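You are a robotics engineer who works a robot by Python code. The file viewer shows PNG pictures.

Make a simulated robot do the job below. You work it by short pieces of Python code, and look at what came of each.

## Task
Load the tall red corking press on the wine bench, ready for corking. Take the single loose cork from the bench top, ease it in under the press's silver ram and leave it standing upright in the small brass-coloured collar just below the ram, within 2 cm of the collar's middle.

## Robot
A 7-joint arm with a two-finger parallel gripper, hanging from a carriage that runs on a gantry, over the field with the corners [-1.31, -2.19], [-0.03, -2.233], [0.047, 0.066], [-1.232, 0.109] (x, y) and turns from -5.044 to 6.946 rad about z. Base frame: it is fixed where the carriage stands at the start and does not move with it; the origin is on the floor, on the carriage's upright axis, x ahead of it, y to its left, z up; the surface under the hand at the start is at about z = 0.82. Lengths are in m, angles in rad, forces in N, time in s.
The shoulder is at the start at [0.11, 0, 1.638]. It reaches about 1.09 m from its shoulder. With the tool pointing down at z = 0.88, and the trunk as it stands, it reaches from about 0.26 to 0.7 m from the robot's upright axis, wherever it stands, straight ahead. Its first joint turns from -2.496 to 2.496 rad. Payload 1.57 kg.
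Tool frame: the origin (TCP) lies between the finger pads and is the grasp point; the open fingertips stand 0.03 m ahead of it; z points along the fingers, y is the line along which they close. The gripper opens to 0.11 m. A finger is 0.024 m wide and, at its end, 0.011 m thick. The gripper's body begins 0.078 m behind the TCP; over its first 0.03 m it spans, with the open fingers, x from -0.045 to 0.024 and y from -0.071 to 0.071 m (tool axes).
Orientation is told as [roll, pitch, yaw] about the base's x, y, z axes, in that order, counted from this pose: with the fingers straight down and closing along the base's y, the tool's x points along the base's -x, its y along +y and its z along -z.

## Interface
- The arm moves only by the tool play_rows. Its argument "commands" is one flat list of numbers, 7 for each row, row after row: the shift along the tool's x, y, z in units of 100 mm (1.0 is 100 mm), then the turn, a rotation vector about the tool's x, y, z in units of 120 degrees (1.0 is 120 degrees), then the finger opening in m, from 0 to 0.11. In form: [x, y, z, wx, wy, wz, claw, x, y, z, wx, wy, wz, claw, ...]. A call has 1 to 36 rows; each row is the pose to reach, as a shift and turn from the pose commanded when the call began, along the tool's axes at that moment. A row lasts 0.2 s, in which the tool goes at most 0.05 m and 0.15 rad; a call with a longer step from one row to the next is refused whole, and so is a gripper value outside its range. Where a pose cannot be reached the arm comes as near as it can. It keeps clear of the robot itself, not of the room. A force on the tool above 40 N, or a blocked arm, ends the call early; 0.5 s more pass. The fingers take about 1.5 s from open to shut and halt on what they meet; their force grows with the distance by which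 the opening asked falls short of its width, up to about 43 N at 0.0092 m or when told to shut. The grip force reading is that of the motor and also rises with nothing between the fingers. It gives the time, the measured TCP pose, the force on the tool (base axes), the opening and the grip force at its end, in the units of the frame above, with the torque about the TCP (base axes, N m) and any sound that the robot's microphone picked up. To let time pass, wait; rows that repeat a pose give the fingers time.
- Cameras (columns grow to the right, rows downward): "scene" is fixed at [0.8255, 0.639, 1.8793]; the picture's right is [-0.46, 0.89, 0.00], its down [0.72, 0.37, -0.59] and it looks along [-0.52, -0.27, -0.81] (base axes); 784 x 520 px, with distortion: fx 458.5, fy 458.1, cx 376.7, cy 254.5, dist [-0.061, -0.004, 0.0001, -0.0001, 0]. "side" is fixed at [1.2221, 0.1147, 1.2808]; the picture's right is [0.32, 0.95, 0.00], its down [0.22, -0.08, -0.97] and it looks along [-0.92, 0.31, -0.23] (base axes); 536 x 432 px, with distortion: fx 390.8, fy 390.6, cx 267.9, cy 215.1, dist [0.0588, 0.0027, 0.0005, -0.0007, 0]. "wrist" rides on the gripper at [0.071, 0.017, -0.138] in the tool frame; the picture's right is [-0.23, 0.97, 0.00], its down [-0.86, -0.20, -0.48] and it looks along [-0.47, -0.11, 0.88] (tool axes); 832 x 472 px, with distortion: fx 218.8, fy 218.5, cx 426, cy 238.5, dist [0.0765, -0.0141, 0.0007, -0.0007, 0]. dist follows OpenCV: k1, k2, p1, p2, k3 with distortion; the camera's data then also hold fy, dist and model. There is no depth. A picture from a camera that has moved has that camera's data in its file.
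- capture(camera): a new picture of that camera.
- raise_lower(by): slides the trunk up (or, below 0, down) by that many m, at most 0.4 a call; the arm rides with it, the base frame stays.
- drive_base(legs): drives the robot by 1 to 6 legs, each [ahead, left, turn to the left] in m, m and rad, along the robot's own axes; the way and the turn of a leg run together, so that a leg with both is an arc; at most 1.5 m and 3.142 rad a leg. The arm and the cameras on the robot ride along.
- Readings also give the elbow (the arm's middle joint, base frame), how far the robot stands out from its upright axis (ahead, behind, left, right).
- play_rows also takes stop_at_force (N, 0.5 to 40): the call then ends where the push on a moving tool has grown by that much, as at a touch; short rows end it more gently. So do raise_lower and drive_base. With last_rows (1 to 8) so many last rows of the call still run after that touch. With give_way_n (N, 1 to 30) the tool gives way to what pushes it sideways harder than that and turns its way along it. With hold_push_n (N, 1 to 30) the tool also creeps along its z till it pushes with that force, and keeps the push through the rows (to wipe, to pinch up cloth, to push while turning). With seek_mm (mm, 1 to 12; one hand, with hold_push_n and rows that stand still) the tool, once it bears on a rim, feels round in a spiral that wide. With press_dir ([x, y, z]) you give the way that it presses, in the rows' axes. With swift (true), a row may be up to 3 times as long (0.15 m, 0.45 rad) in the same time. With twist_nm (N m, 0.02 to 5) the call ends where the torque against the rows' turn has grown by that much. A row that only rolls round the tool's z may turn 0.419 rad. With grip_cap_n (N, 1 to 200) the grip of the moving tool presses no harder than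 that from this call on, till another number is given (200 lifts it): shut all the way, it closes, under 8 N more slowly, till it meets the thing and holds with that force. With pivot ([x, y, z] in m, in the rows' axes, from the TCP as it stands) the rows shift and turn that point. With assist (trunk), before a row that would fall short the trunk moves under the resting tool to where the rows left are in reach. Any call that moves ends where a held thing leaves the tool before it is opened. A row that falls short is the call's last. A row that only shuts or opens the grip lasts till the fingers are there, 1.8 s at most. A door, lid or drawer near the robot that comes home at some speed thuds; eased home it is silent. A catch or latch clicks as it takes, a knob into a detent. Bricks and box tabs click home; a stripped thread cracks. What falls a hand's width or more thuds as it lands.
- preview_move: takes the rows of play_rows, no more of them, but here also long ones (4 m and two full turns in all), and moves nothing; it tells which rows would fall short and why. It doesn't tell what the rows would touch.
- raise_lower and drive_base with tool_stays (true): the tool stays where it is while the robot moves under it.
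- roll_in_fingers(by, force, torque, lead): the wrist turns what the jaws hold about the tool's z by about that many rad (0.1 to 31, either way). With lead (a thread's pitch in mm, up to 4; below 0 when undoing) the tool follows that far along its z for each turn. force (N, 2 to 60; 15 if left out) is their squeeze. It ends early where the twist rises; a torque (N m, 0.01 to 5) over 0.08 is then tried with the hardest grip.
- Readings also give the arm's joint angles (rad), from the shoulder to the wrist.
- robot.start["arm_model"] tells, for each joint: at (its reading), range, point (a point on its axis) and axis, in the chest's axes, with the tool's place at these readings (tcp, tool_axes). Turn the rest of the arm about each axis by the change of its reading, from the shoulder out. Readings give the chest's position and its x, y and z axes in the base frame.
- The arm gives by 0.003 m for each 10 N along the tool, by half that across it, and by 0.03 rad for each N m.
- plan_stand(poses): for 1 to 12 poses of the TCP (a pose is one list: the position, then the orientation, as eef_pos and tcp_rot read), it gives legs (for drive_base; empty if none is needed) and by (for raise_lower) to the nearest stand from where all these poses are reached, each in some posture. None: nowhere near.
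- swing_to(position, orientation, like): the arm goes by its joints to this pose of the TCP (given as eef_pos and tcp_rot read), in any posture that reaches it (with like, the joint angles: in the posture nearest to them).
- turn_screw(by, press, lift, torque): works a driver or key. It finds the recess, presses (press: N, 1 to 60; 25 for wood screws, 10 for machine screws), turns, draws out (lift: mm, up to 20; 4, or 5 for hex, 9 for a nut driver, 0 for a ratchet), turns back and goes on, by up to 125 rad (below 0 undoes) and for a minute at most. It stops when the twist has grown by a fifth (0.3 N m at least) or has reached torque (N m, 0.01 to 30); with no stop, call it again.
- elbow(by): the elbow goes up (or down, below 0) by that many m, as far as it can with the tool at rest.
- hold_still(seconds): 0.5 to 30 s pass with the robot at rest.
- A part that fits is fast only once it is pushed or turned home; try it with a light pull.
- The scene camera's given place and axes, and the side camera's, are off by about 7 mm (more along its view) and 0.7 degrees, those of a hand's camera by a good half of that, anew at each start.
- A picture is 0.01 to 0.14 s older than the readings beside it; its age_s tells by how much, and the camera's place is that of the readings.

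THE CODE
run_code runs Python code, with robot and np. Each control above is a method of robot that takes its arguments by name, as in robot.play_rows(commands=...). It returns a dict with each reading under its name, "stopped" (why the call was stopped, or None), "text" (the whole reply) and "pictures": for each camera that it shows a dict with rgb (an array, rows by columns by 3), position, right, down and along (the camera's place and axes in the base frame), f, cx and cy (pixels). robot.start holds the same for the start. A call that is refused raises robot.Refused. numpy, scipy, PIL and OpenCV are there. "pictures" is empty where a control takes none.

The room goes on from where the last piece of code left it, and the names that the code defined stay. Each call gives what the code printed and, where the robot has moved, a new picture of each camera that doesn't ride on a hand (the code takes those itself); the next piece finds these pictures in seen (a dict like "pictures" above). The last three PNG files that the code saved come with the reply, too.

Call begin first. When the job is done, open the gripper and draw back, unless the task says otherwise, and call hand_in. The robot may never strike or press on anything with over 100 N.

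Request:
begin()

```text
The code runs in /workdir/runs/start0.
t: 0.0
eef_pos: [0.7068, 0.3477, 1.3255]
tcp_rot: [0.0, 0.0, 0.001]
ft_force: [-0.4, 0.5, -0.3]
moment: [0.02, -0.01, 0.01]
finger_gap: 0.11
grip_force: 0.1
joint angles: [-0.639, 0.618, 0.073, 0.012, -0.044, -0.634, 0.483]
elbow: [0.5134, 0.2473, 1.5888]
trunk travel left (down, up): [-0.491, 0.104]
robot x, y, heading: [0.0015, -0.0029, -0.003]
stands out: [0.773, 0.14, 0.418, 0.106]
chest position: [0.0007, -0.0008, 1.5538]
chest axes: [[1.0, 0.0, 0.0], [0.0, 1.0, 0.0], [0.0, 0.0, 1.0]]
at 0 s; pictures: scene, side
```

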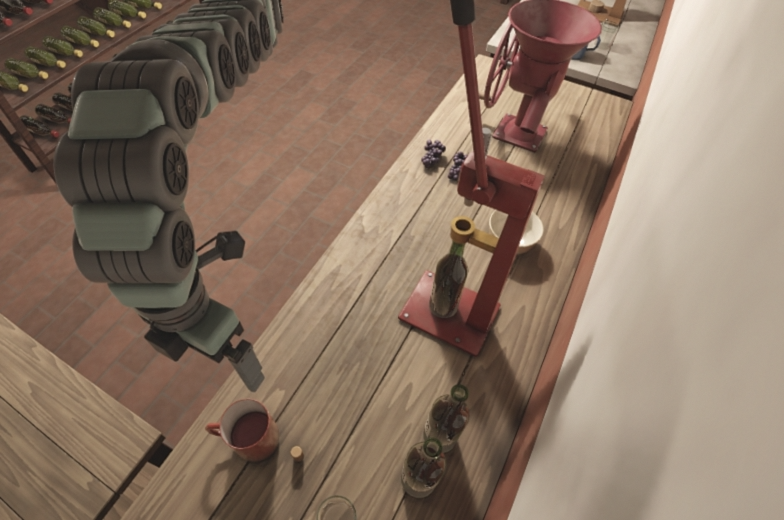

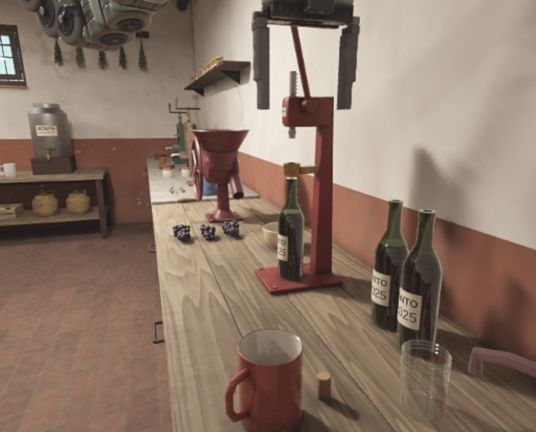

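```python
import cv2, json
from PIL import Image
s=robot.start
print({k:v for k,v in s.items() if k not in('pictures','text')})
def save(p,name,scale=1,box=None):
    im=Image.fromarray(p['rgb'] if isinstance(p,dict) else p)
    if box: im=im.crop(box)
    im=im.resize((int(im.width*scale),int(im.height*scale)),Image.BICUBIC)
    im.save(name)
r=robot.capture(camera='wrist')
w0=r['pictures']['wrist']
for k,p in {**s['pictures'],'wrist':w0}.items():
    print(k,{a:b for a,b in p.items() if a!='rgb'})
save(w0,'w.png',1.5)
save(s['pictures']['scene'],'sc.png',4,(380,130,580,370))
save(s['pictures']['side'],'si.png',4,(230,50,380,300))
```

```text
{'stopped': None, 't': 0.0, 'eef_pos': [0.7068, 0.3477, 1.3255], 'tcp_rot': [0.0, 0.0, 0.001], 'ft_force': [-0.4, 0.5, -0.3], 'moment': [0.02, -0.01, 0.01], 'finger_gap': 0.11, 'grip_force': 0.1, 'joint angles': [-0.639, 0.618, 0.073, 0.012, -0.044, -0.634, 0.483], 'elbow': [0.5134, 0.2473, 1.5888], 'trunk travel left (down, up)': [-0.491, 0.104], 'robot x, y, heading': [0.0015, -0.0029, -0.003], 'stands out': [0.773, 0.14, 0.418, 0.106], 'chest position': [0.0007, -0.0008, 1.5538], 'chest axes': [[1.0, 0.0, 0.0], [0.0, 1.0, 0.0], [0.0, 0.0, 1.0]], 'arm_model': {'at': [-0.63931, 0.61697, 0.07418, 0.01274, -0.04363, -0.63303, 0.48258], 'range': [[-2.46091, 2.46091], [-0.41888, 0.64577], [-0.62832, 0.62832], [-0.29671, 0.64577], [-2.86234, 2.86234], [-0.68068, 0.68068], [-3.00197, 3.00197]], 'point': [[0.11, 0.0, 0.085], [0.1896, 0.0592, -0.0746], [0.2928, 0.1299, -0.0386], [0.5134, 0.246, 0.0374], [0.568, 0.2746, 0.0584], [0.7067, 0.3473, 0.0054], [0.7067, 0.3473, -0.0546]], 'axis': [[0.0, 0.0, -1.0], [1.7901, -2.4074, 0.0], [0.444, 0.3302, -1.9219], [1.9051, -3.5134, -0.1634], [0.8384, 0.4396, 0.3223], [1.3928, -2.6571, 0.0011], [0.0001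, -0.0004, -1.0]], 'slides': [False, False, False, False, False, False, False], 'tcp': [0.7067, 0.3472, -0.2276], 'tool_axes': [[-1.0, -0.0002, -0.0001], [-0.0002, 1.0, -0.0004], [0.0001, -0.0004, -1.0]]}}
scene {'position': array([0.8255, 0.639 , 1.8793]), 'right': array([-0.4593,  0.8883,  0.    ]), 'down': array([ 0.7202,  0.3724, -0.5854]), 'along': array([-0.52  , -0.2689, -0.8108]), 'f': 458.5, 'cx': 376.7, 'cy': 254.5, 'fy': 458.1, 'dist': array([-0.061 , -0.004 ,  0.0001, -0.0001,  0.    ]), 'model': 'radial', 'age_s': 0.037}
wrist {'position': array([0.6362, 0.3642, 1.463 ]), 'right': array([ 2.251e-01,  9.743e-01, -2.000e-04]), 'down': array([ 0.8556, -0.1976,  0.4784]), 'along': array([ 0.4661, -0.108 , -0.8781]), 'f': 218.8, 'cx': 426.0, 'cy': 238.5, 'fy': 218.5, 'dist': array([ 0.0765, -0.0141,  0.0007, -0.0007,  0.    ]), 'model': 'radial', 'age_s': 0.052}
side {'position': array([1.2221, 0.1147, 1.2808]), 'right': array([0.3236, 0.9462, 0.    ]), 'down': array([ 0.2196, -0.0751, -0.9727]), 'along': array([-0.9204,  0.3147, -0.2321]), 'f': 390.8, 'cx': 267.9, 'cy': 215.1, 'fy': 390.6, 'dist': array([ 0.0588,  0.0027,  0.0005, -0.0007,  0.    ]), 'model': 'radial', 'age_s': 0.042}
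at 0 s; pictures: w.png, sc.png, si.png
```

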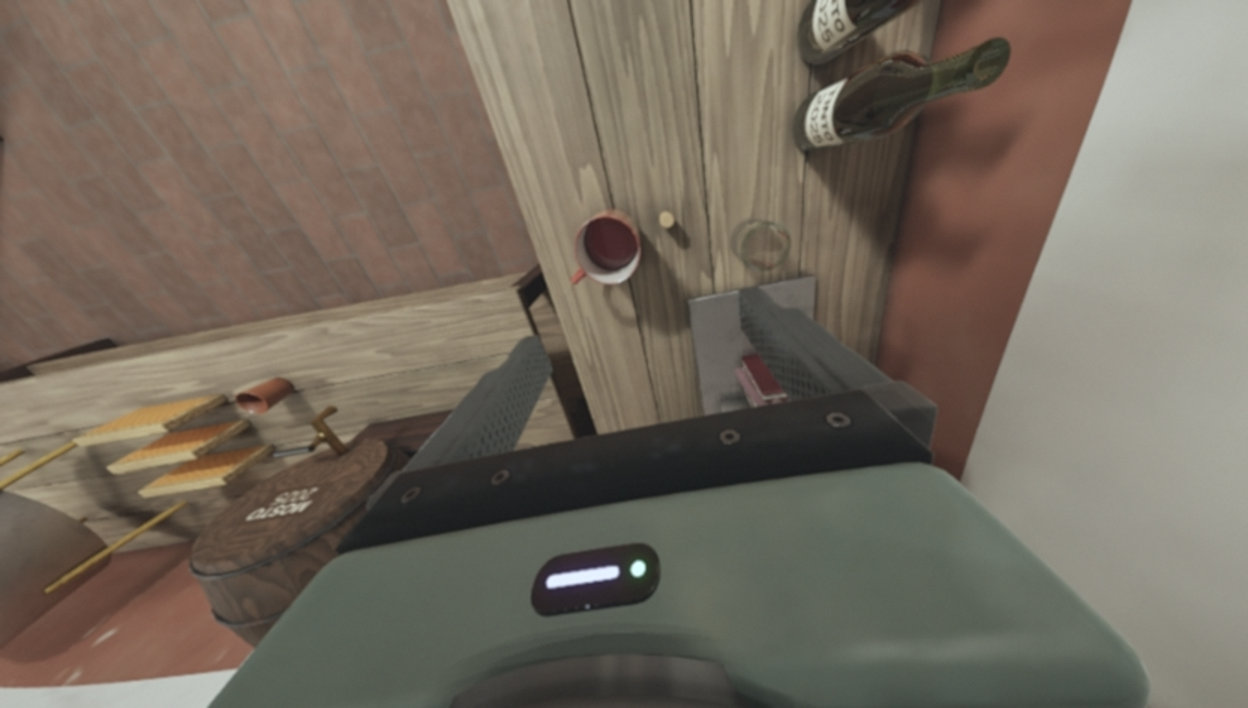

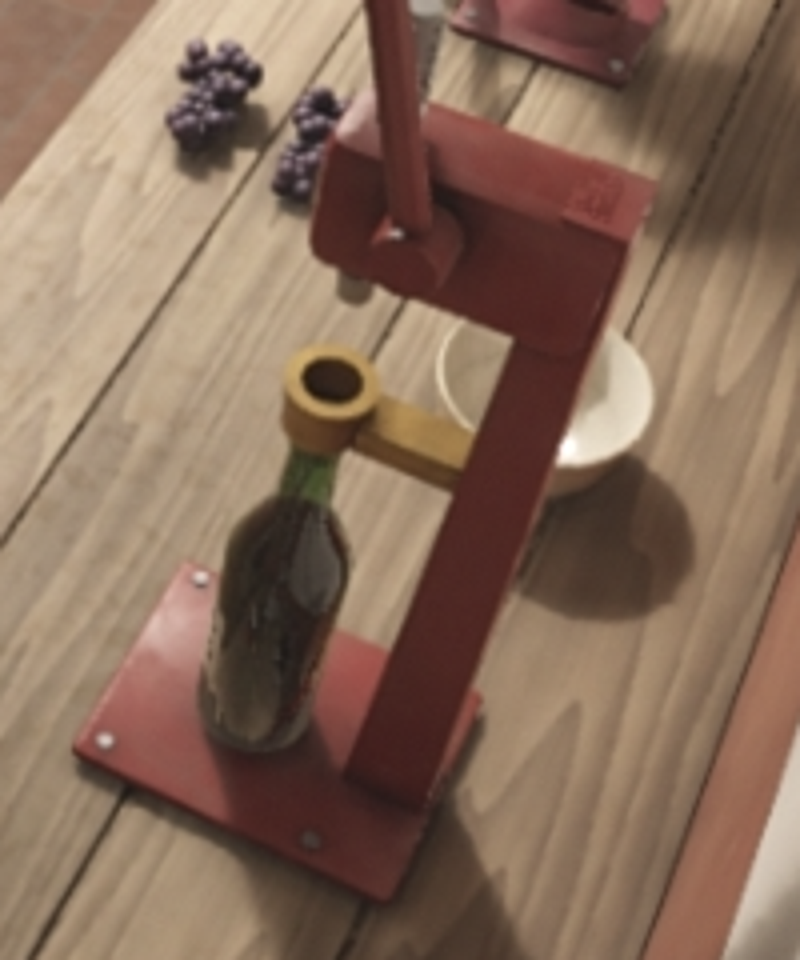

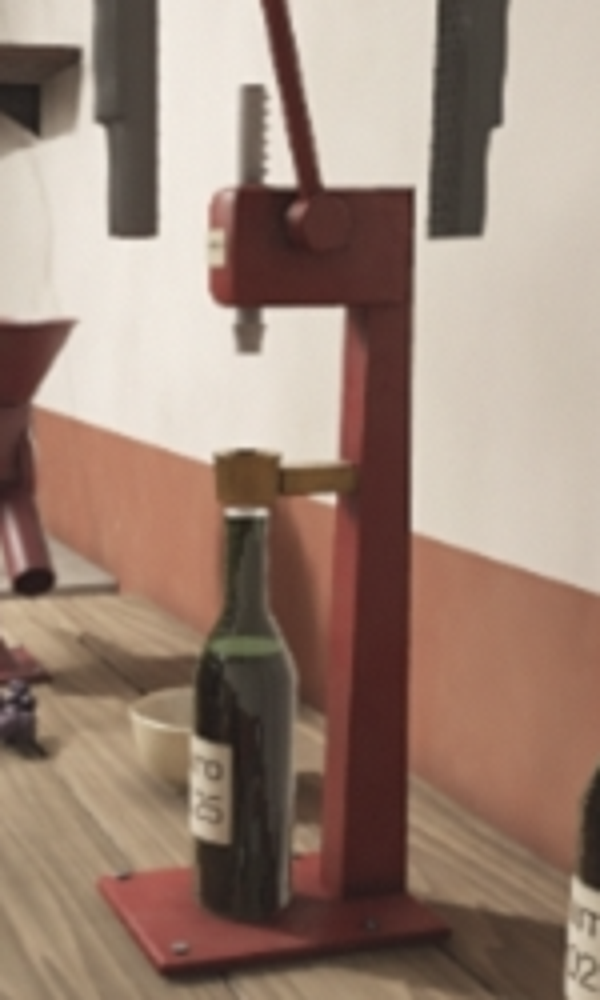

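```python
from scipy.spatial.transform import Rotation as Rot
def Kof(p): return np.array([[p['f'],0,p['cx']],[0,p['fy'],p['cy']],[0,0,1.]])
def ray(p,uv):
    n=cv2.undistortPointsIter(np.array([[uv]],float),Kof(p),np.array(p['dist'],float),None,None,(3,100,1e-9))[0,0]
    d=n[0]*np.array(p['right'])+n[1]*np.array(p['down'])+np.array(p['along'])
    return np.array(p['position'],float),d/np.linalg.norm(d)
def proj(p,X):
    X=np.atleast_2d(np.array(X,float))-p['position']
    Xc=np.stack([X@p['right'],X@p['down'],X@p['along']],1)
    return cv2.projectPoints(Xc,np.zeros(3),np.zeros(3),Kof(p),np.array(p['dist'],float))[0].reshape(-1,2)
def tri(*obs):
    A=np.zeros((3,3));b=np.zeros(3);rs=[]
    for p,uv in obs:
        o,d=ray(p,uv);M=np.eye(3)-np.outer(d,d);A+=M;b+=M@o;rs.append((o,M))
    X=np.linalg.solve(A,b)
    return X.round(4),[round(float(np.linalg.norm(M@(X-o))),4) for o,M in rs]
def onz(p,uv,z):
    o,d=ray(p,uv);return (o+d*(z-o[2])/d[2]).round(4)
sc0=s['pictures']['scene'];si0=s['pictures']['side']
print('collar top',tri((sc0,(380+332/4-.5,130+381/4-.5)),(si0,(230+248/4-.5,50+453/4-.5))))
print('ram bottom',tri((sc0,(380+353/4-.5,130+290/4-.5)),(si0,(230+249/4-.5,50+353/4-.5))))
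print('cork top',tri((sc0,(296.5,452)),(si0,(323.5,376)),(w0,(667/1.5,219/1.5))))
print('mug top',tri((sc0,(245,424)),(si0,(270,347)),(w0,(608/1.5,248/1.5))))
print('base corner',tri((sc0,(380+76/4,130+748/4)),(si0,(230+163/4,50+965/4))))
print('base corner2',tri((sc0,(380+385/4,130+895/4)),(si0,(230+452/4,50+928/4))))
print('base corner3',tri((sc0,(380+187/4,130+563/4)),(si0,(230+98/4,50+880/4))))
print('bottle top1',tri((sc0,(459,392)),(si0,(395,202))))
print('bottle top2',tri((sc0,(432,447)),(si0,(427,211))))
for uv in [(476,55),(130,505),(640,100),(520,460)]: print(onz(sc0,uv,.82))
save(sc0,'a.png',6,(190,380,370,520))
save(si0,'b.png',5,(210,310,460,432))
save(w0,'c.png',6,(370,110,540,220))
```

```text
collar top (array([0.2275, 0.5231, 1.1718]), [0.0001, 0.0001])
ram bottom (array([0.2272, 0.5228, 1.2387]), [0.0001, 0.0001])
cork top (array([0.7069, 0.3912, 0.8685]), [0.0024, 0.0025, 0.0043])
mug top (array([0.7182, 0.2923, 0.9477]), [0.0045, 0.0018, 0.0058])
base corner (array([0.3079, 0.4353, 0.8409]), [0.0, 0.0])
base corner2 (array([0.3142, 0.6471, 0.8415]), [0.0016, 0.0016])
base corner3 (array([0.1442, 0.4403, 0.8394]), [0.0004, 0.0004])
bottle top1 (array([0.526 , 0.6422, 1.1119]), [0.0003, 0.0003])
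bottle top2 (array([0.6302, 0.6369, 1.1147]), [0.0009, 0.0009])
[-0.9778  0.1818  0.82  ]
[0.9624 0.1255 0.82  ]
[-0.9926  0.8614  0.82  ]
[0.4945 0.8203 0.82  ]
at 0 s; pictures: a.png, b.png, c.png
```

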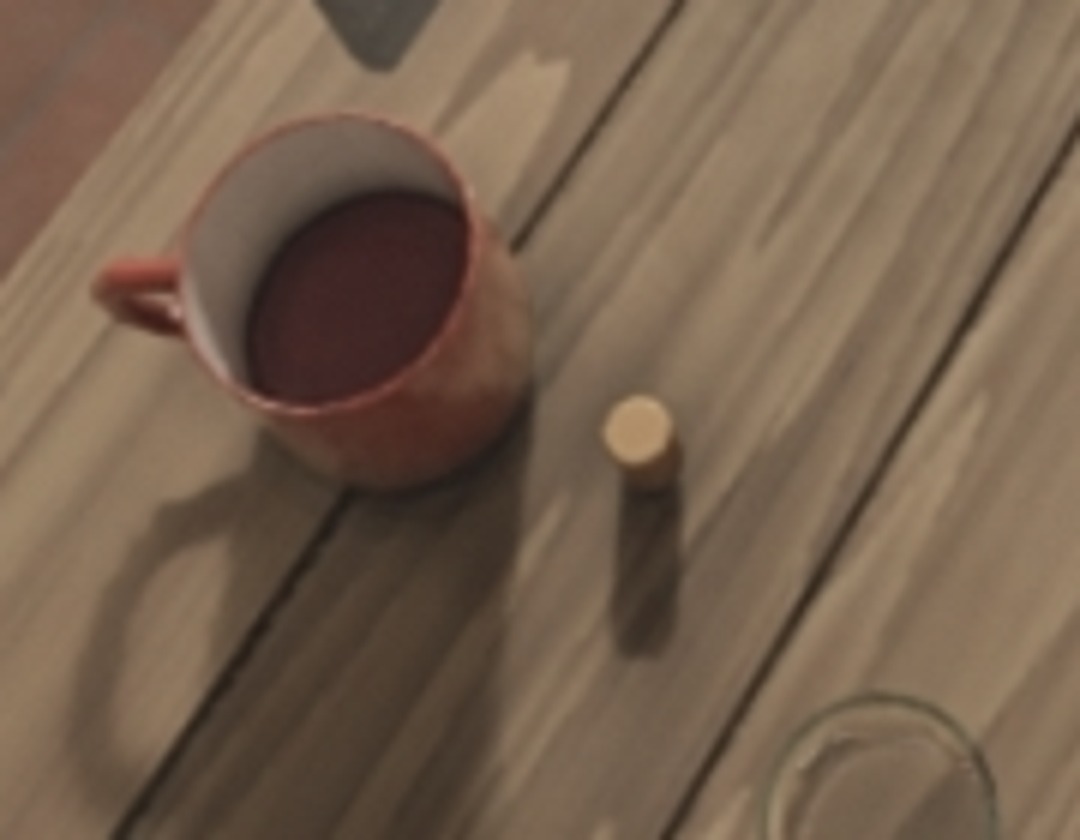

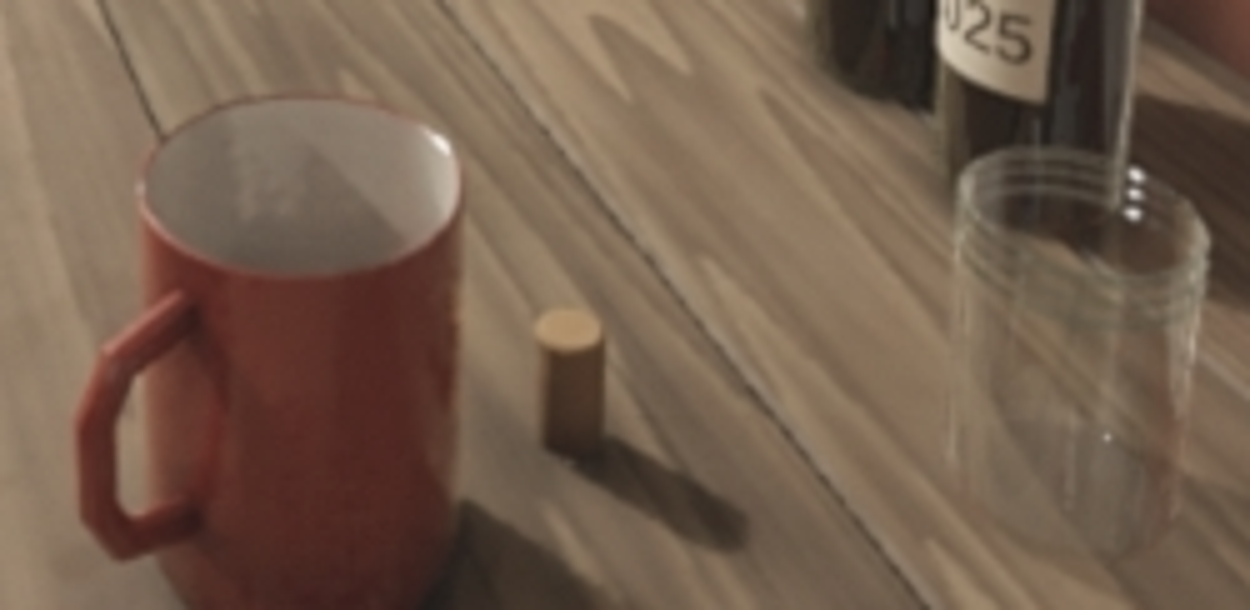

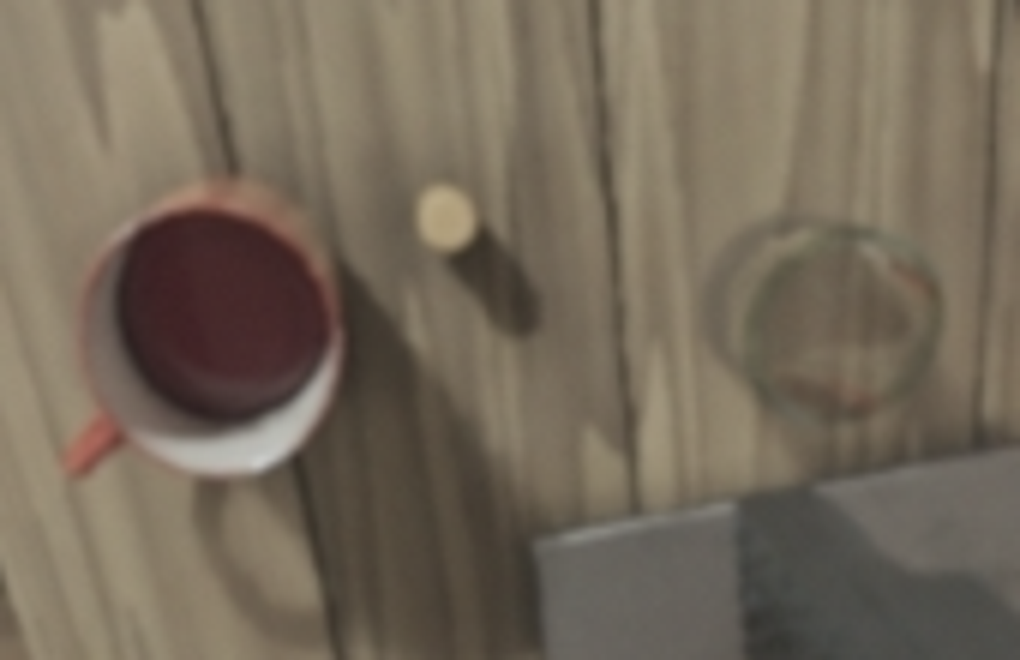

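```python
from scipy.optimize import least_squares
R0=np.diag([-1.,1,-1])
def rpy2R(r): return Rot.from_euler('xyz',r).as_matrix()@R0
def R2rpy(R): return Rot.from_matrix(R@R0.T).as_euler('xyz')
def Rdir(yaw_deg,down_deg):  # pointing along yaw, tilted down, camera on top
    return rpy2R([0,np.radians(90-down_deg),np.radians(yaw_deg)+np.pi])
am=s['arm_model']
q0=np.array(am['at']);PT=np.array(am['point']);AX=np.array(am['axis']);RNG=np.array(am['range'])
def fk(q,chest=np.array(s['chest position']),head=0):
    R=np.eye(3);t=np.zeros(3);pts=[]
    for i in range(7):
        pts.append(R@PT[i]+t)
        Ri=Rot.from_rotvec(AX[i]*(q[i]-q0[i])).as_matrix()
        t=t+R@(PT[i]-Ri@PT[i]);R=R@Ri
    H=Rot.from_euler('z',head).as_matrix()
    return H@(R@np.array(am['tcp'])+t)+chest,H@R@np.array(am['tool_axes']).T,np.array(pts)@H.T+chest
print(fk(q0))
def ik(p,R,chest,head=0,n=30,seed=0):
    rng=np.random.default_rng(seed);out=[]
    def f(q):
        a,b,_=fk(q,chest,head)
        return np.r_[a-p,0.3*Rot.from_matrix(b@R.T).as_rotvec(),1e-3*q[2]]
    for i in range(n):
        x=least_squares(f,rng.uniform(RNG[:,0],RNG[:,1]),bounds=(RNG[:,0],RNG[:,1]),max_nfev=60)
        if np.linalg.norm(x.fun[:6])<2e-3 and not any(np.abs(x.x-o).max()<.2 for o in out): out.append(x.x)
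    return out
# lever line: plane x const guess
for uv in [(483,190),(472,100),(463,25),(461,0)]:
    o,d=ray(sc0,uv)
    o2,d2=ray(si0,(309,103));_,d3=ray(si0,(293,28));n=np.cross(d2,d3)
    print('lever',(o+d*((o2-o)@n)/(d@n)).round(3))
print('jar',tri((si0,(426,352)),(w0,(370+842/6,110+322/6))))
print('head front top',tri((sc0,(380+335/4,130+140/4)),(si0,(230+228/4,50+190/4))))
print('head front bottom',tri((sc0,(380+315/4,130+255/4)),(si0,(230+228/4,50+305/4))))
for yaw,dn in [(0,30),(10,30),(0,35)]:
    R=Rdir(yaw,dn);p=np.array([0.707,0.391,0.855])-0.018*R[:,2]
    print(yaw,dn,robot.plan_stand(poses=[list(p)+list(R2rpy(R))])['text'])
for yaw,dn in [(90,30),(60,30),(45,30)]:
    R=Rdir(yaw,dn);p=np.array([0.227,0.523,1.21])-0.018*R[:,2]
    print(yaw,dn,robot.plan_stand(poses=[list(p)+list(R2rpy(R))])['text'])
```

```text
(array([0.7074, 0.3464, 1.3262]), array([[-1.e+00, -2.e-04,  1.e-04],
       [-2.e-04,  1.e+00, -4.e-04],
       [-1.e-04, -4.e-04, -1.e+00]]), array([[ 1.1070e-01, -8.0000e-04,  1.6388e+00],
       [ 1.9030e-01,  5.8400e-02,  1.4792e+00],
       [ 2.9350e-01,  1.2910e-01,  1.5152e+00],
       [ 5.1410e-01,  2.4520e-01,  1.5912e+00],
       [ 5.6870e-01,  2.7380e-01,  1.6122e+00],
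       [ 7.0740e-01,  3.4650e-01,  1.5592e+00],
       [ 7.0740e-01,  3.4650e-01,  1.4992e+00]]))
lever [0.27  0.552 1.325]
lever [0.273 0.505 1.488]
lever [0.274 0.476 1.59 ]
lever [0.273 0.469 1.619]
jar (array([0.7724, 0.5336, 0.9243]), [0.0005, 0.0005])
head front top (array([0.243 , 0.5033, 1.3397]), [0.002, 0.002])
head front bottom (array([0.2417, 0.5047, 1.2681]), [0.0019, 0.0019])
0 30 legs: [[0.0424, 0.0113, 0.0]]
by: -0.2
10 30 legs: [[0.0423, 0.0062, 0.0]]
by: -0.2
0 35 legs: [[0.0423, 0.0062, 0.0]]
by: -0.2
90 30 legs: []
by: 0.1
60 30 legs: []
by: 0.1
45 30 legs: []
by: 0.0
at 0 s; pictures: scene, side
```

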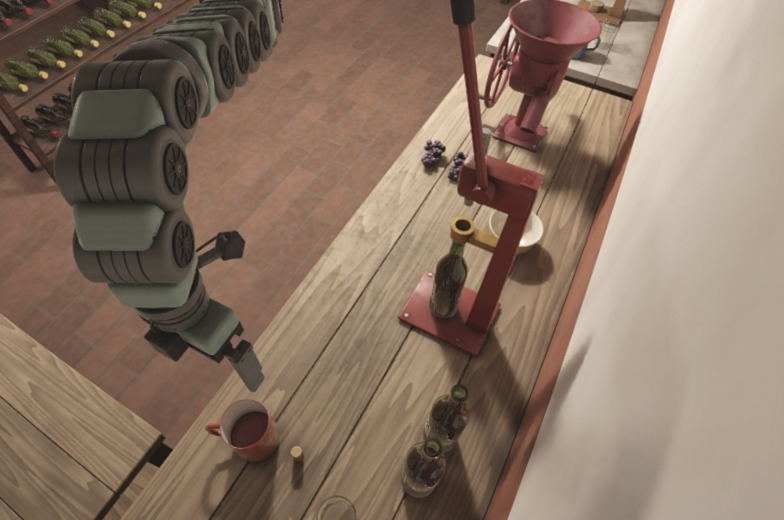

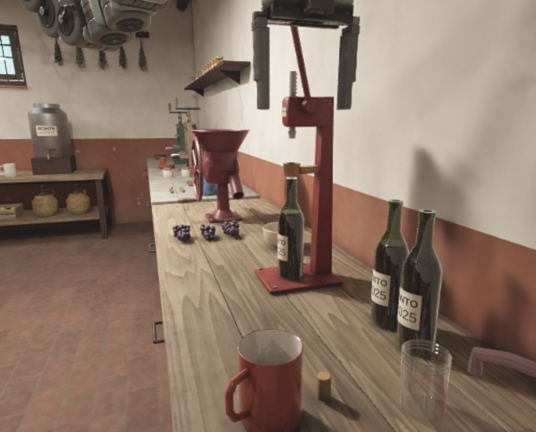

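```python
np.set_printoptions(precision=3,suppress=True,linewidth=160)
def show(p,R,chest,head=0):
    print('--',p,chest,head)
    for q in ik(p,R,np.array(chest),head,n=14):
        _,_,pts=fk(q,np.array(chest),head)
        print(q,'elbow',pts[3],'wrist',pts[5])
R=Rdir(0,30);p=np.array([0.707,0.391,0.855])-0.018*R[:,2]
show(p,R,[0,0,1.3]);show(p,R,[0,0,1.2])
R=Rdir(70,30);p=np.array([0.227,0.523,1.21])-0.018*R[:,2]
show(p,R,[0,0,1.55]);show(p,R,[-0.15,-0.3,1.55],0.7);show(p,R,[-0.05,-0.3,1.55],0.7)
```

```text
-- [0.691 0.391 0.864] [0, 0, 1.3] 0
[-0.277  0.21  -0.26   0.187  1.826  0.246  1.115] elbow [0.377 0.206 0.941] wrist [0.49  0.391 0.98 ]
[-0.225  0.209 -0.535  0.183 -1.698 -0.366 -2.017] elbow [0.307 0.275 1.022] wrist [0.49  0.391 0.981]
[-0.475  0.464 -0.388 -0.288 -1.744 -0.365 -0.358] elbow [0.394 0.346 1.174] wrist [0.49  0.391 0.98 ]
[-1.293  0.189  0.321  0.364 -0.345 -0.511 -2.155] elbow [0.343 0.23  0.943] wrist [0.49  0.391 0.981]
-- [0.691 0.391 0.864] [0, 0, 1.2] 0
[-0.351  0.248 -0.541  0.318 -1.481 -0.423 -2.57 ] elbow [0.29  0.306 0.943] wrist [0.49  0.391 0.98 ]
[-0.397  0.555 -0.503 -0.297 -1.441 -0.319 -0.515] elbow [0.365 0.34  1.156] wrist [0.49  0.391 0.98 ]
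[-1.296  0.219  0.404  0.424 -0.194 -0.605 -2.292] elbow [0.375 0.23  0.883] wrist [0.49  0.391 0.981]
-- [0.222 0.508 1.219] [0, 0, 1.55] 0
[ 1.354 -0.234 -0.234 -0.272 -0.039  0.284  0.453] elbow [0.192 0.153 1.196] wrist [0.153 0.319 1.336]
[-1.821  0.057  0.498  0.453 -2.862  0.378  0.871] elbow [0.289 0.201 1.208] wrist [0.153 0.319 1.335]
[ 1.773 -0.247  0.    -0.28  -0.173  0.276  0.192] elbow [0.138 0.159 1.184] wrist [0.153 0.319 1.335]
-- [0.222 0.508 1.219] [-0.15, -0.3, 1.55] 0.7
[-0.914  0.279  0.281  0.151 -2.661  0.161 -0.133] elbow [0.062 0.14  1.244] wrist [0.153 0.319 1.335]
[-0.741  0.283  0.169  0.178 -2.862  0.181 -0.067] elbow [0.074 0.141 1.231] wrist [0.153 0.319 1.335]
[ 0.148  0.501 -0.562 -0.236 -2.313 -0.197 -0.553] elbow [0.104 0.146 1.464] wrist [0.153 0.319 1.335]
[ 0.181  0.472 -0.603 -0.103 -1.475 -0.169 -1.552] elbow [0.094 0.137 1.446] wrist [0.153 0.319 1.336]
[-0.09   0.283 -0.281  0.144  2.717  0.155  0.073] elbow [0.096 0.125 1.247] wrist [0.153 0.319 1.335]
[-0.733  0.284  0.246  0.407  0.303 -0.481 -2.983] elbow [0.112 0.123 1.242] wrist [0.153 0.319 1.335]
-- [0.222 0.508 1.219] [-0.05, -0.3, 1.55] 0.7
[-1.28   0.231  0.436  0.143 -2.622  0.152  0.128] elbow [0.105 0.121 1.25 ] wrist [0.153 0.319 1.335]
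[-1.072  0.247  0.318  0.192 -2.862  0.192  0.201] elbow [0.124 0.128 1.228] wrist [0.153 0.319 1.335]
[-0.033  0.537 -0.595 -0.297 -2.216 -0.247 -0.338] elbow [0.117 0.165 1.49 ] wrist [0.153 0.319 1.335]
[-0.153  0.25  -0.34   0.177  2.447  0.183  0.25 ] elbow [0.131 0.123 1.235] wrist [0.153 0.319 1.335]
[-1.399  0.515  0.445 -0.13  -1.097  0.008 -2.035] elbow [0.015 0.215 1.473] wrist [0.153 0.319 1.336]
at 0 s; pictures: none, as the robot has not moved
```

```python
last=dict(s)
def pose(): return np.array(last['eef_pos']),rpy2R(last['tcp_rot'])
def mkrows(p,R,grip,step=0.03,astep=0.1,frm=None,nmin=1):
    p0,Rc=frm if frm is not None else pose()
    d=Rc.T@(np.array(p)-p0);w=Rot.from_matrix(Rc.T@R).as_rotvec()
    n=int(max(nmin,np.ceil(np.linalg.norm(d)/step),np.ceil(np.linalg.norm(w)/astep)))
    return [list(d*k/n*10)+list(w*k/n/np.radians(120))+[grip] for k in range(1,n+1)]
def rep(r):
    global last
    if 'eef_pos' in r: last=r
    print({k:r.get(k) for k in ['stopped','t','eef_pos','tcp_rot','ft_force','finger_gap','grip_force','joint angles','elbow','robot x, y, heading','chest position']})
    ex=[l for l in r['text'].split('\n') if not any(l.startswith(k) for k in ['t:','eef_pos','tcp_rot','ft_force','moment','finger_gap','grip_force','joint angles','elbow','trunk travel','robot x','stands out','chest'])]
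    if ex: print('   >>',ex)
    return r
def go(p,R,grip,step=0.03,astep=0.1,hold=0,**kw):
    rows=mkrows(p,R,grip,step,astep);rows+=[rows[-1]]*hold
    assert len(rows)<=36,len(rows)
    return rep(robot.play_rows(commands=[float(x) for r in rows for x in r],**kw))
def prev(p,R,grip=0.11,step=0.03,astep=0.1):
    rows=mkrows(p,R,grip,step,astep)
    r=robot.preview_move(commands=[float(x) for r in rows for x in r]);print(r['text']);return r
p,R=pose()
R1=rpy2R([0,0,2.9])
prev(p,R1)
go(p,R1,0.11)
```

```text
every row is in reach
{'stopped': None, 't': 6.2, 'eef_pos': [0.7063, 0.3473, 1.3257], 'tcp_rot': [0.001, 0.004, 2.902], 'ft_force': [1.3, -0.3, -0.5], 'finger_gap': 0.11, 'grip_force': 0.1, 'joint angles': [-0.401, 0.593, -0.084, 0.047, 0.035, -0.656, -2.325], 'elbow': [0.523, 0.2267, 1.5822], 'robot x, y, heading': [0.0015, -0.0029, -0.003], 'chest position': [-0.0004, -0.001, 1.5572]}
   >> ["joints allow a turn about the tool's z of: [5.411, -0.698]"]
at 6 s; pictures: scene, side
```

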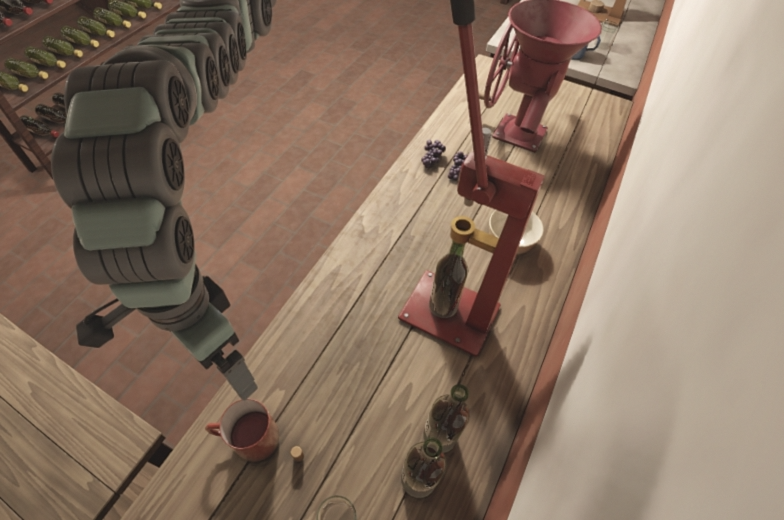

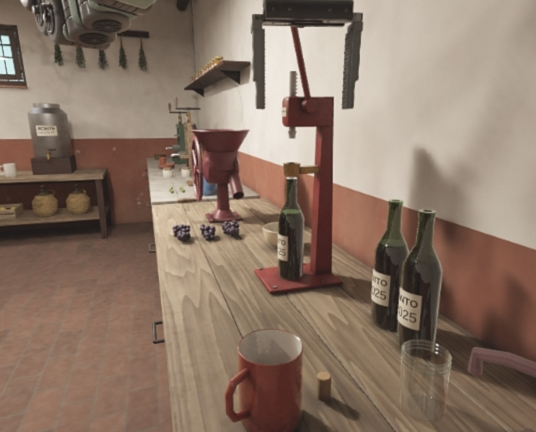

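```python
W=[]
def wc(name='w.png',scale=1.5,box=None):
    r=robot.capture(camera='wrist');p=r['pictures']['wrist'];p['tcp']=pose();W.append(p);save(p,name,scale,box);print('wrist idx',len(W)-1);return p
w0['tcp']=(np.array(s['eef_pos']),rpy2R(s['tcp_rot']));W.append(w0)
wc('w1.png')
print(fk(np.array(last['joint angles']),np.array(last['chest position']))[0])
R=Rdir(-5,50);p=[0.72,0.30,1.2]
r=prev(p,R);print({k:v for k,v in r.items() if k!='text'})
go(p,R,0.11)
wc('w2.png')
```

```text
wrist idx 1
[0.717 0.34  1.317]
every row is in reach
{'stopped': None, 'every row is in reach': '', 'pictures': {}}
{'stopped': None, 't': 9.1, 'eef_pos': [0.7197, 0.3023, 1.1997], 'tcp_rot': [-0.007, 0.691, 3.044], 'ft_force': [-0.3, 0.0, 0.5], 'finger_gap': 0.11, 'grip_force': 0.2, 'joint angles': [-0.068, 0.22, -0.586, 0.319, -1.292, -0.487, -2.73], 'elbow': [0.3507, 0.2558, 1.3405], 'robot x, y, heading': [0.0015, -0.0029, -0.003], 'chest position': [-0.0002, 0.0002, 1.5555]}
   >> ["joints allow a turn about the tool's z of: [5.76, -0.175]"]
wrist idx 2
at 9 s; pictures: scene, side, w1.png, w2.png
```

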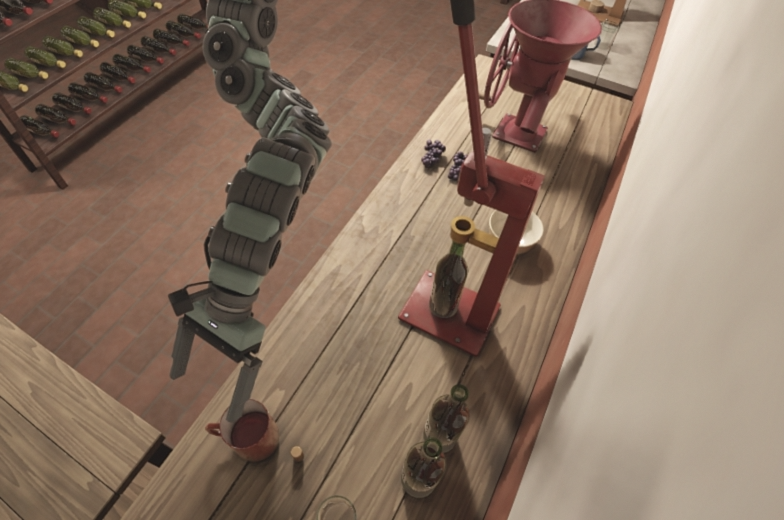

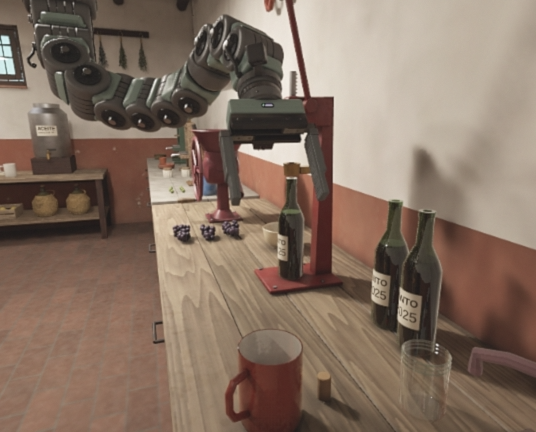

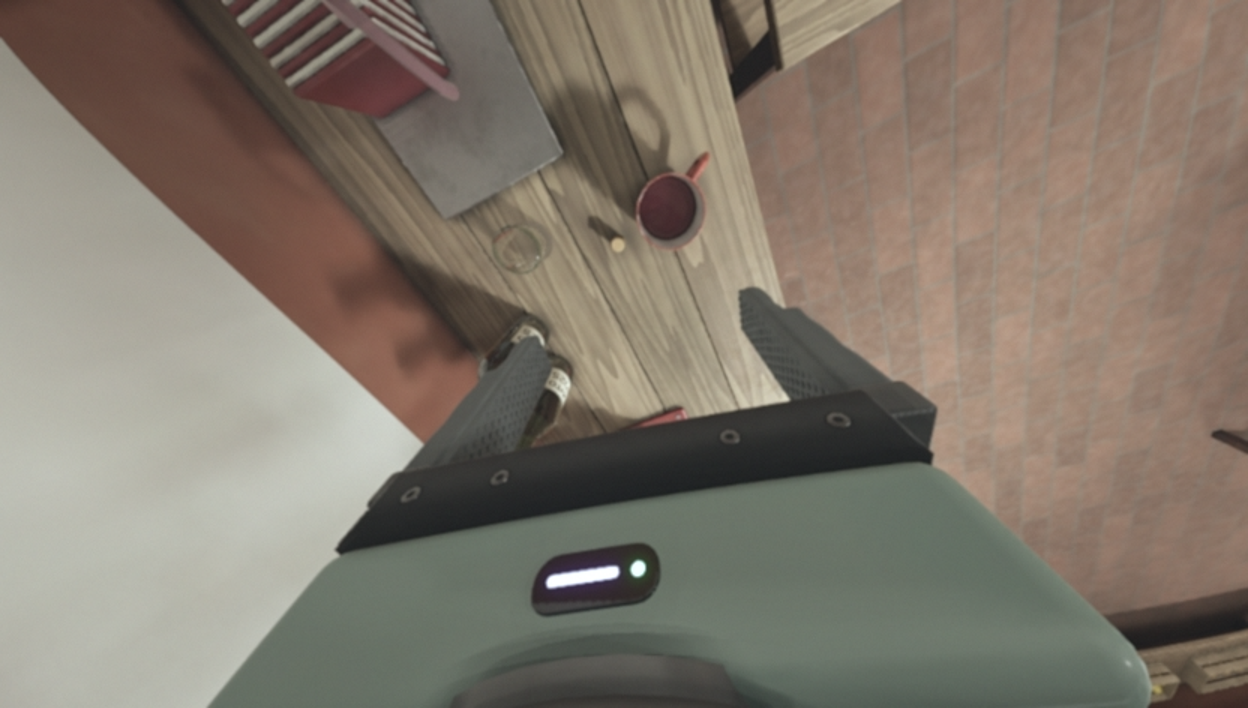

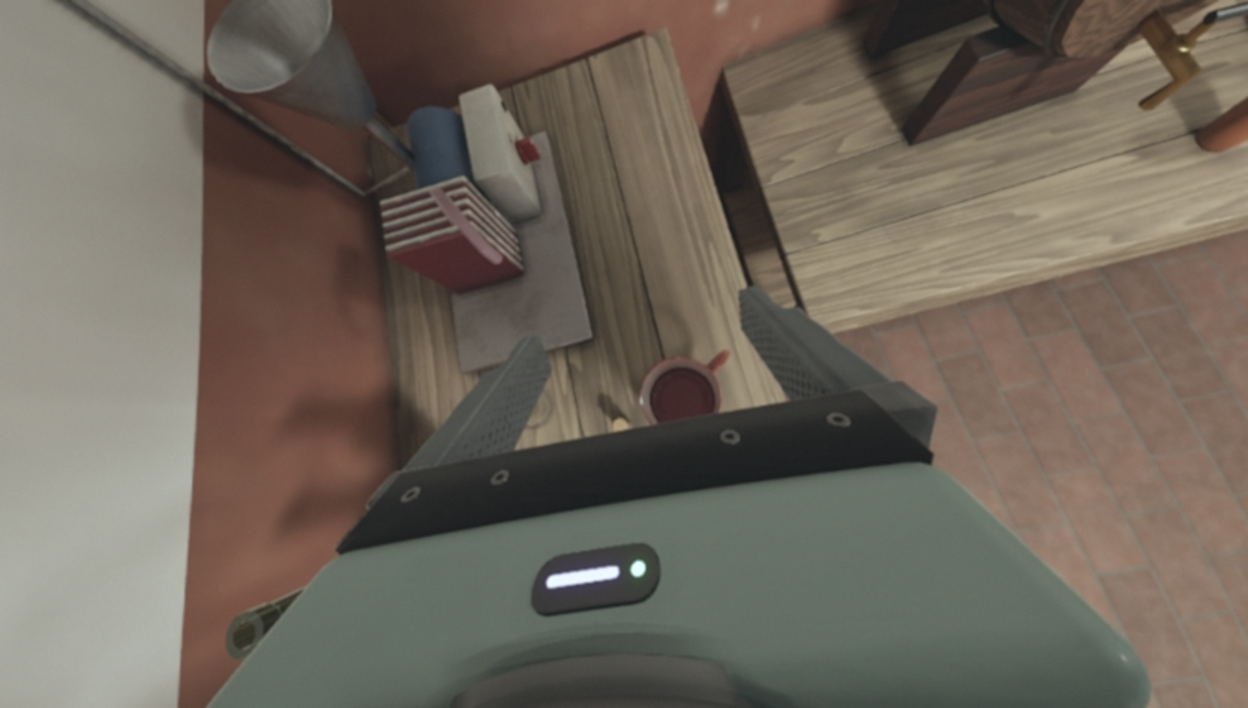

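```python
print(fk(np.array(last['joint angles']),np.array(last['chest position'])))
go([0.72,0.30,1.22],Rdir(-5,30),0.11)
rep(robot.drive_base(legs=[[0,-0.48,0],[0,0,0.95]]))
wc('w1.png')
```

```text
(array([0.7  , 0.292, 1.136]), array([[ 0.767, -0.093,  0.635],
       [-0.073, -0.996, -0.057],
       [ 0.638, -0.002, -0.77 ]]), array([[0.11 , 0.   , 1.641],
       [0.209, 0.007, 1.481],
       [0.289, 0.008, 1.378],
       [0.338, 0.252, 1.301],
       [0.391, 0.273, 1.334],
       [0.551, 0.306, 1.315],
       [0.59 , 0.302, 1.269]]))
{'stopped': None, 't': 11.5, 'eef_pos': [0.7204, 0.2973, 1.2167], 'tcp_rot': [0.009, 1.054, 3.067], 'ft_force': [0.0, -0.3, -1.0], 'finger_gap': 0.11, 'grip_force': 0.1, 'joint angles': [-0.188, 0.152, -0.641, 0.37, -1.618, -0.337, -2.749], 'elbow': [0.2831, 0.2728, 1.2904], 'robot x, y, heading': [0.0015, -0.0029, -0.003], 'chest position': [-0.0006, -0.0006, 1.5163]}
   >> ["joints allow a turn about the tool's z of: [5.76, -0.175]"]
{'stopped': None, 't': 16.9, 'eef_pos': [0.1756, 0.2708, 1.2189], 'tcp_rot': [0.011, 1.052, -2.267], 'ft_force': [-0.5, -0.4, 0.2], 'finger_gap': 0.11, 'grip_force': 0.0, 'joint angles': [-0.194, 0.152, -0.639, 0.372, -1.62, -0.337, -2.751], 'elbow': [-0.059, -0.1017, 1.2877], 'robot x, y, heading': [0.0009, -0.4855, 0.95], 'chest position': [-0.0004, -0.4879, 1.5159]}
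wrist idx 3
at 17 s; pictures: scene, side, w1.png
```

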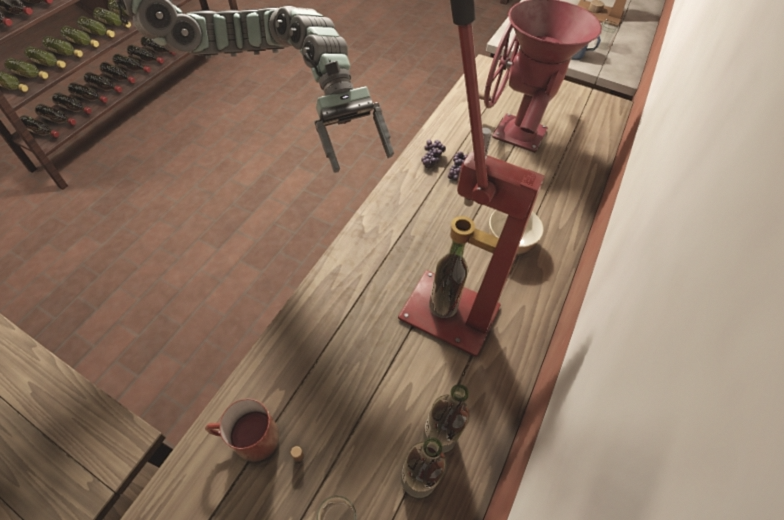

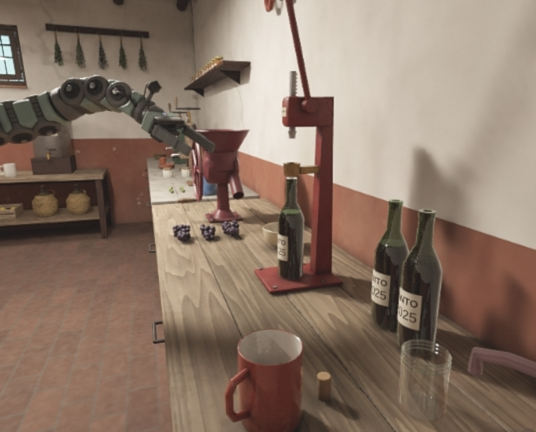

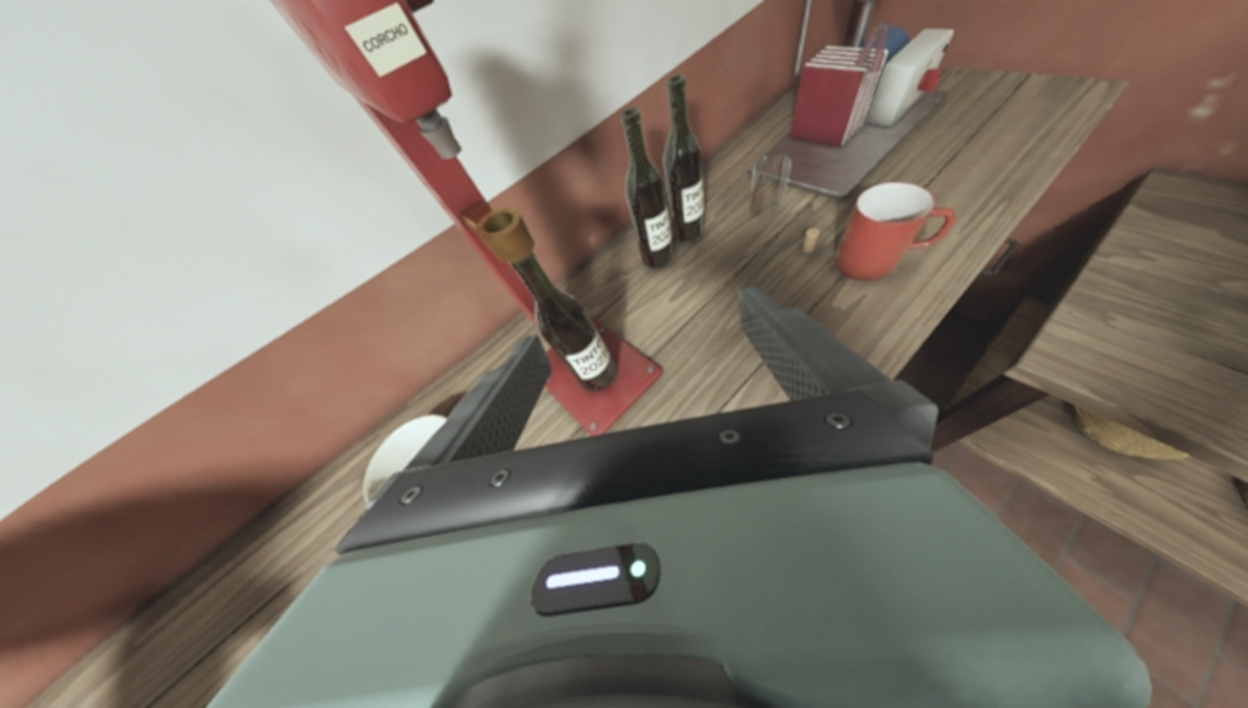

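```python
def drv(dx,dy,dh=0,**kw):
    h=last['robot x, y, heading'][2]
    return rep(robot.drive_base(legs=[[float(dx*np.cos(h)+dy*np.sin(h)),float(-dx*np.sin(h)+dy*np.cos(h)),float(dh)]],**kw))
drv(0,0.14)
wc('w1.png')
go([0.165,0.45,1.235],Rdir(50,30),0.07,step=0.015,hold=2)
wc('w2.png')
```

```text
{'stopped': None, 't': 18.4, 'eef_pos': [0.1781, 0.4126, 1.2189], 'tcp_rot': [0.01, 1.052, -2.267], 'ft_force': [0.4, 0.5, -0.2], 'finger_gap': 0.11, 'grip_force': 0.2, 'joint angles': [-0.192, 0.152, -0.641, 0.372, -1.62, -0.337, -2.752], 'elbow': [-0.056, 0.0442, 1.2908], 'robot x, y, heading': [0.0055, -0.3457, 0.95], 'chest position': [0.0021, -0.3463, 1.5161]}
wrist idx 4
{'stopped': None, 't': 20.6, 'eef_pos': [0.1638, 0.4483, 1.2352], 'tcp_rot': [-0.006, 1.045, -2.274], 'ft_force': [0.1, -0.5, 0.2], 'finger_gap': 0.0702, 'grip_force': 0.0, 'joint angles': [-0.154, 0.202, -0.604, 0.323, -1.555, -0.377, -2.625], 'elbow': [-0.0394, 0.0692, 1.2973], 'robot x, y, heading': [0.0019, -0.3465, 0.95], 'chest position': [0.0024, -0.3454, 1.5169]}
   >> ['mean force: [-0.1, 0.21, -0.21]', "joints allow a turn about the tool's z of: [5.585, -0.349]"]
wrist idx 5
at 21 s; pictures: scene, side, w1.png, w2.png
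```

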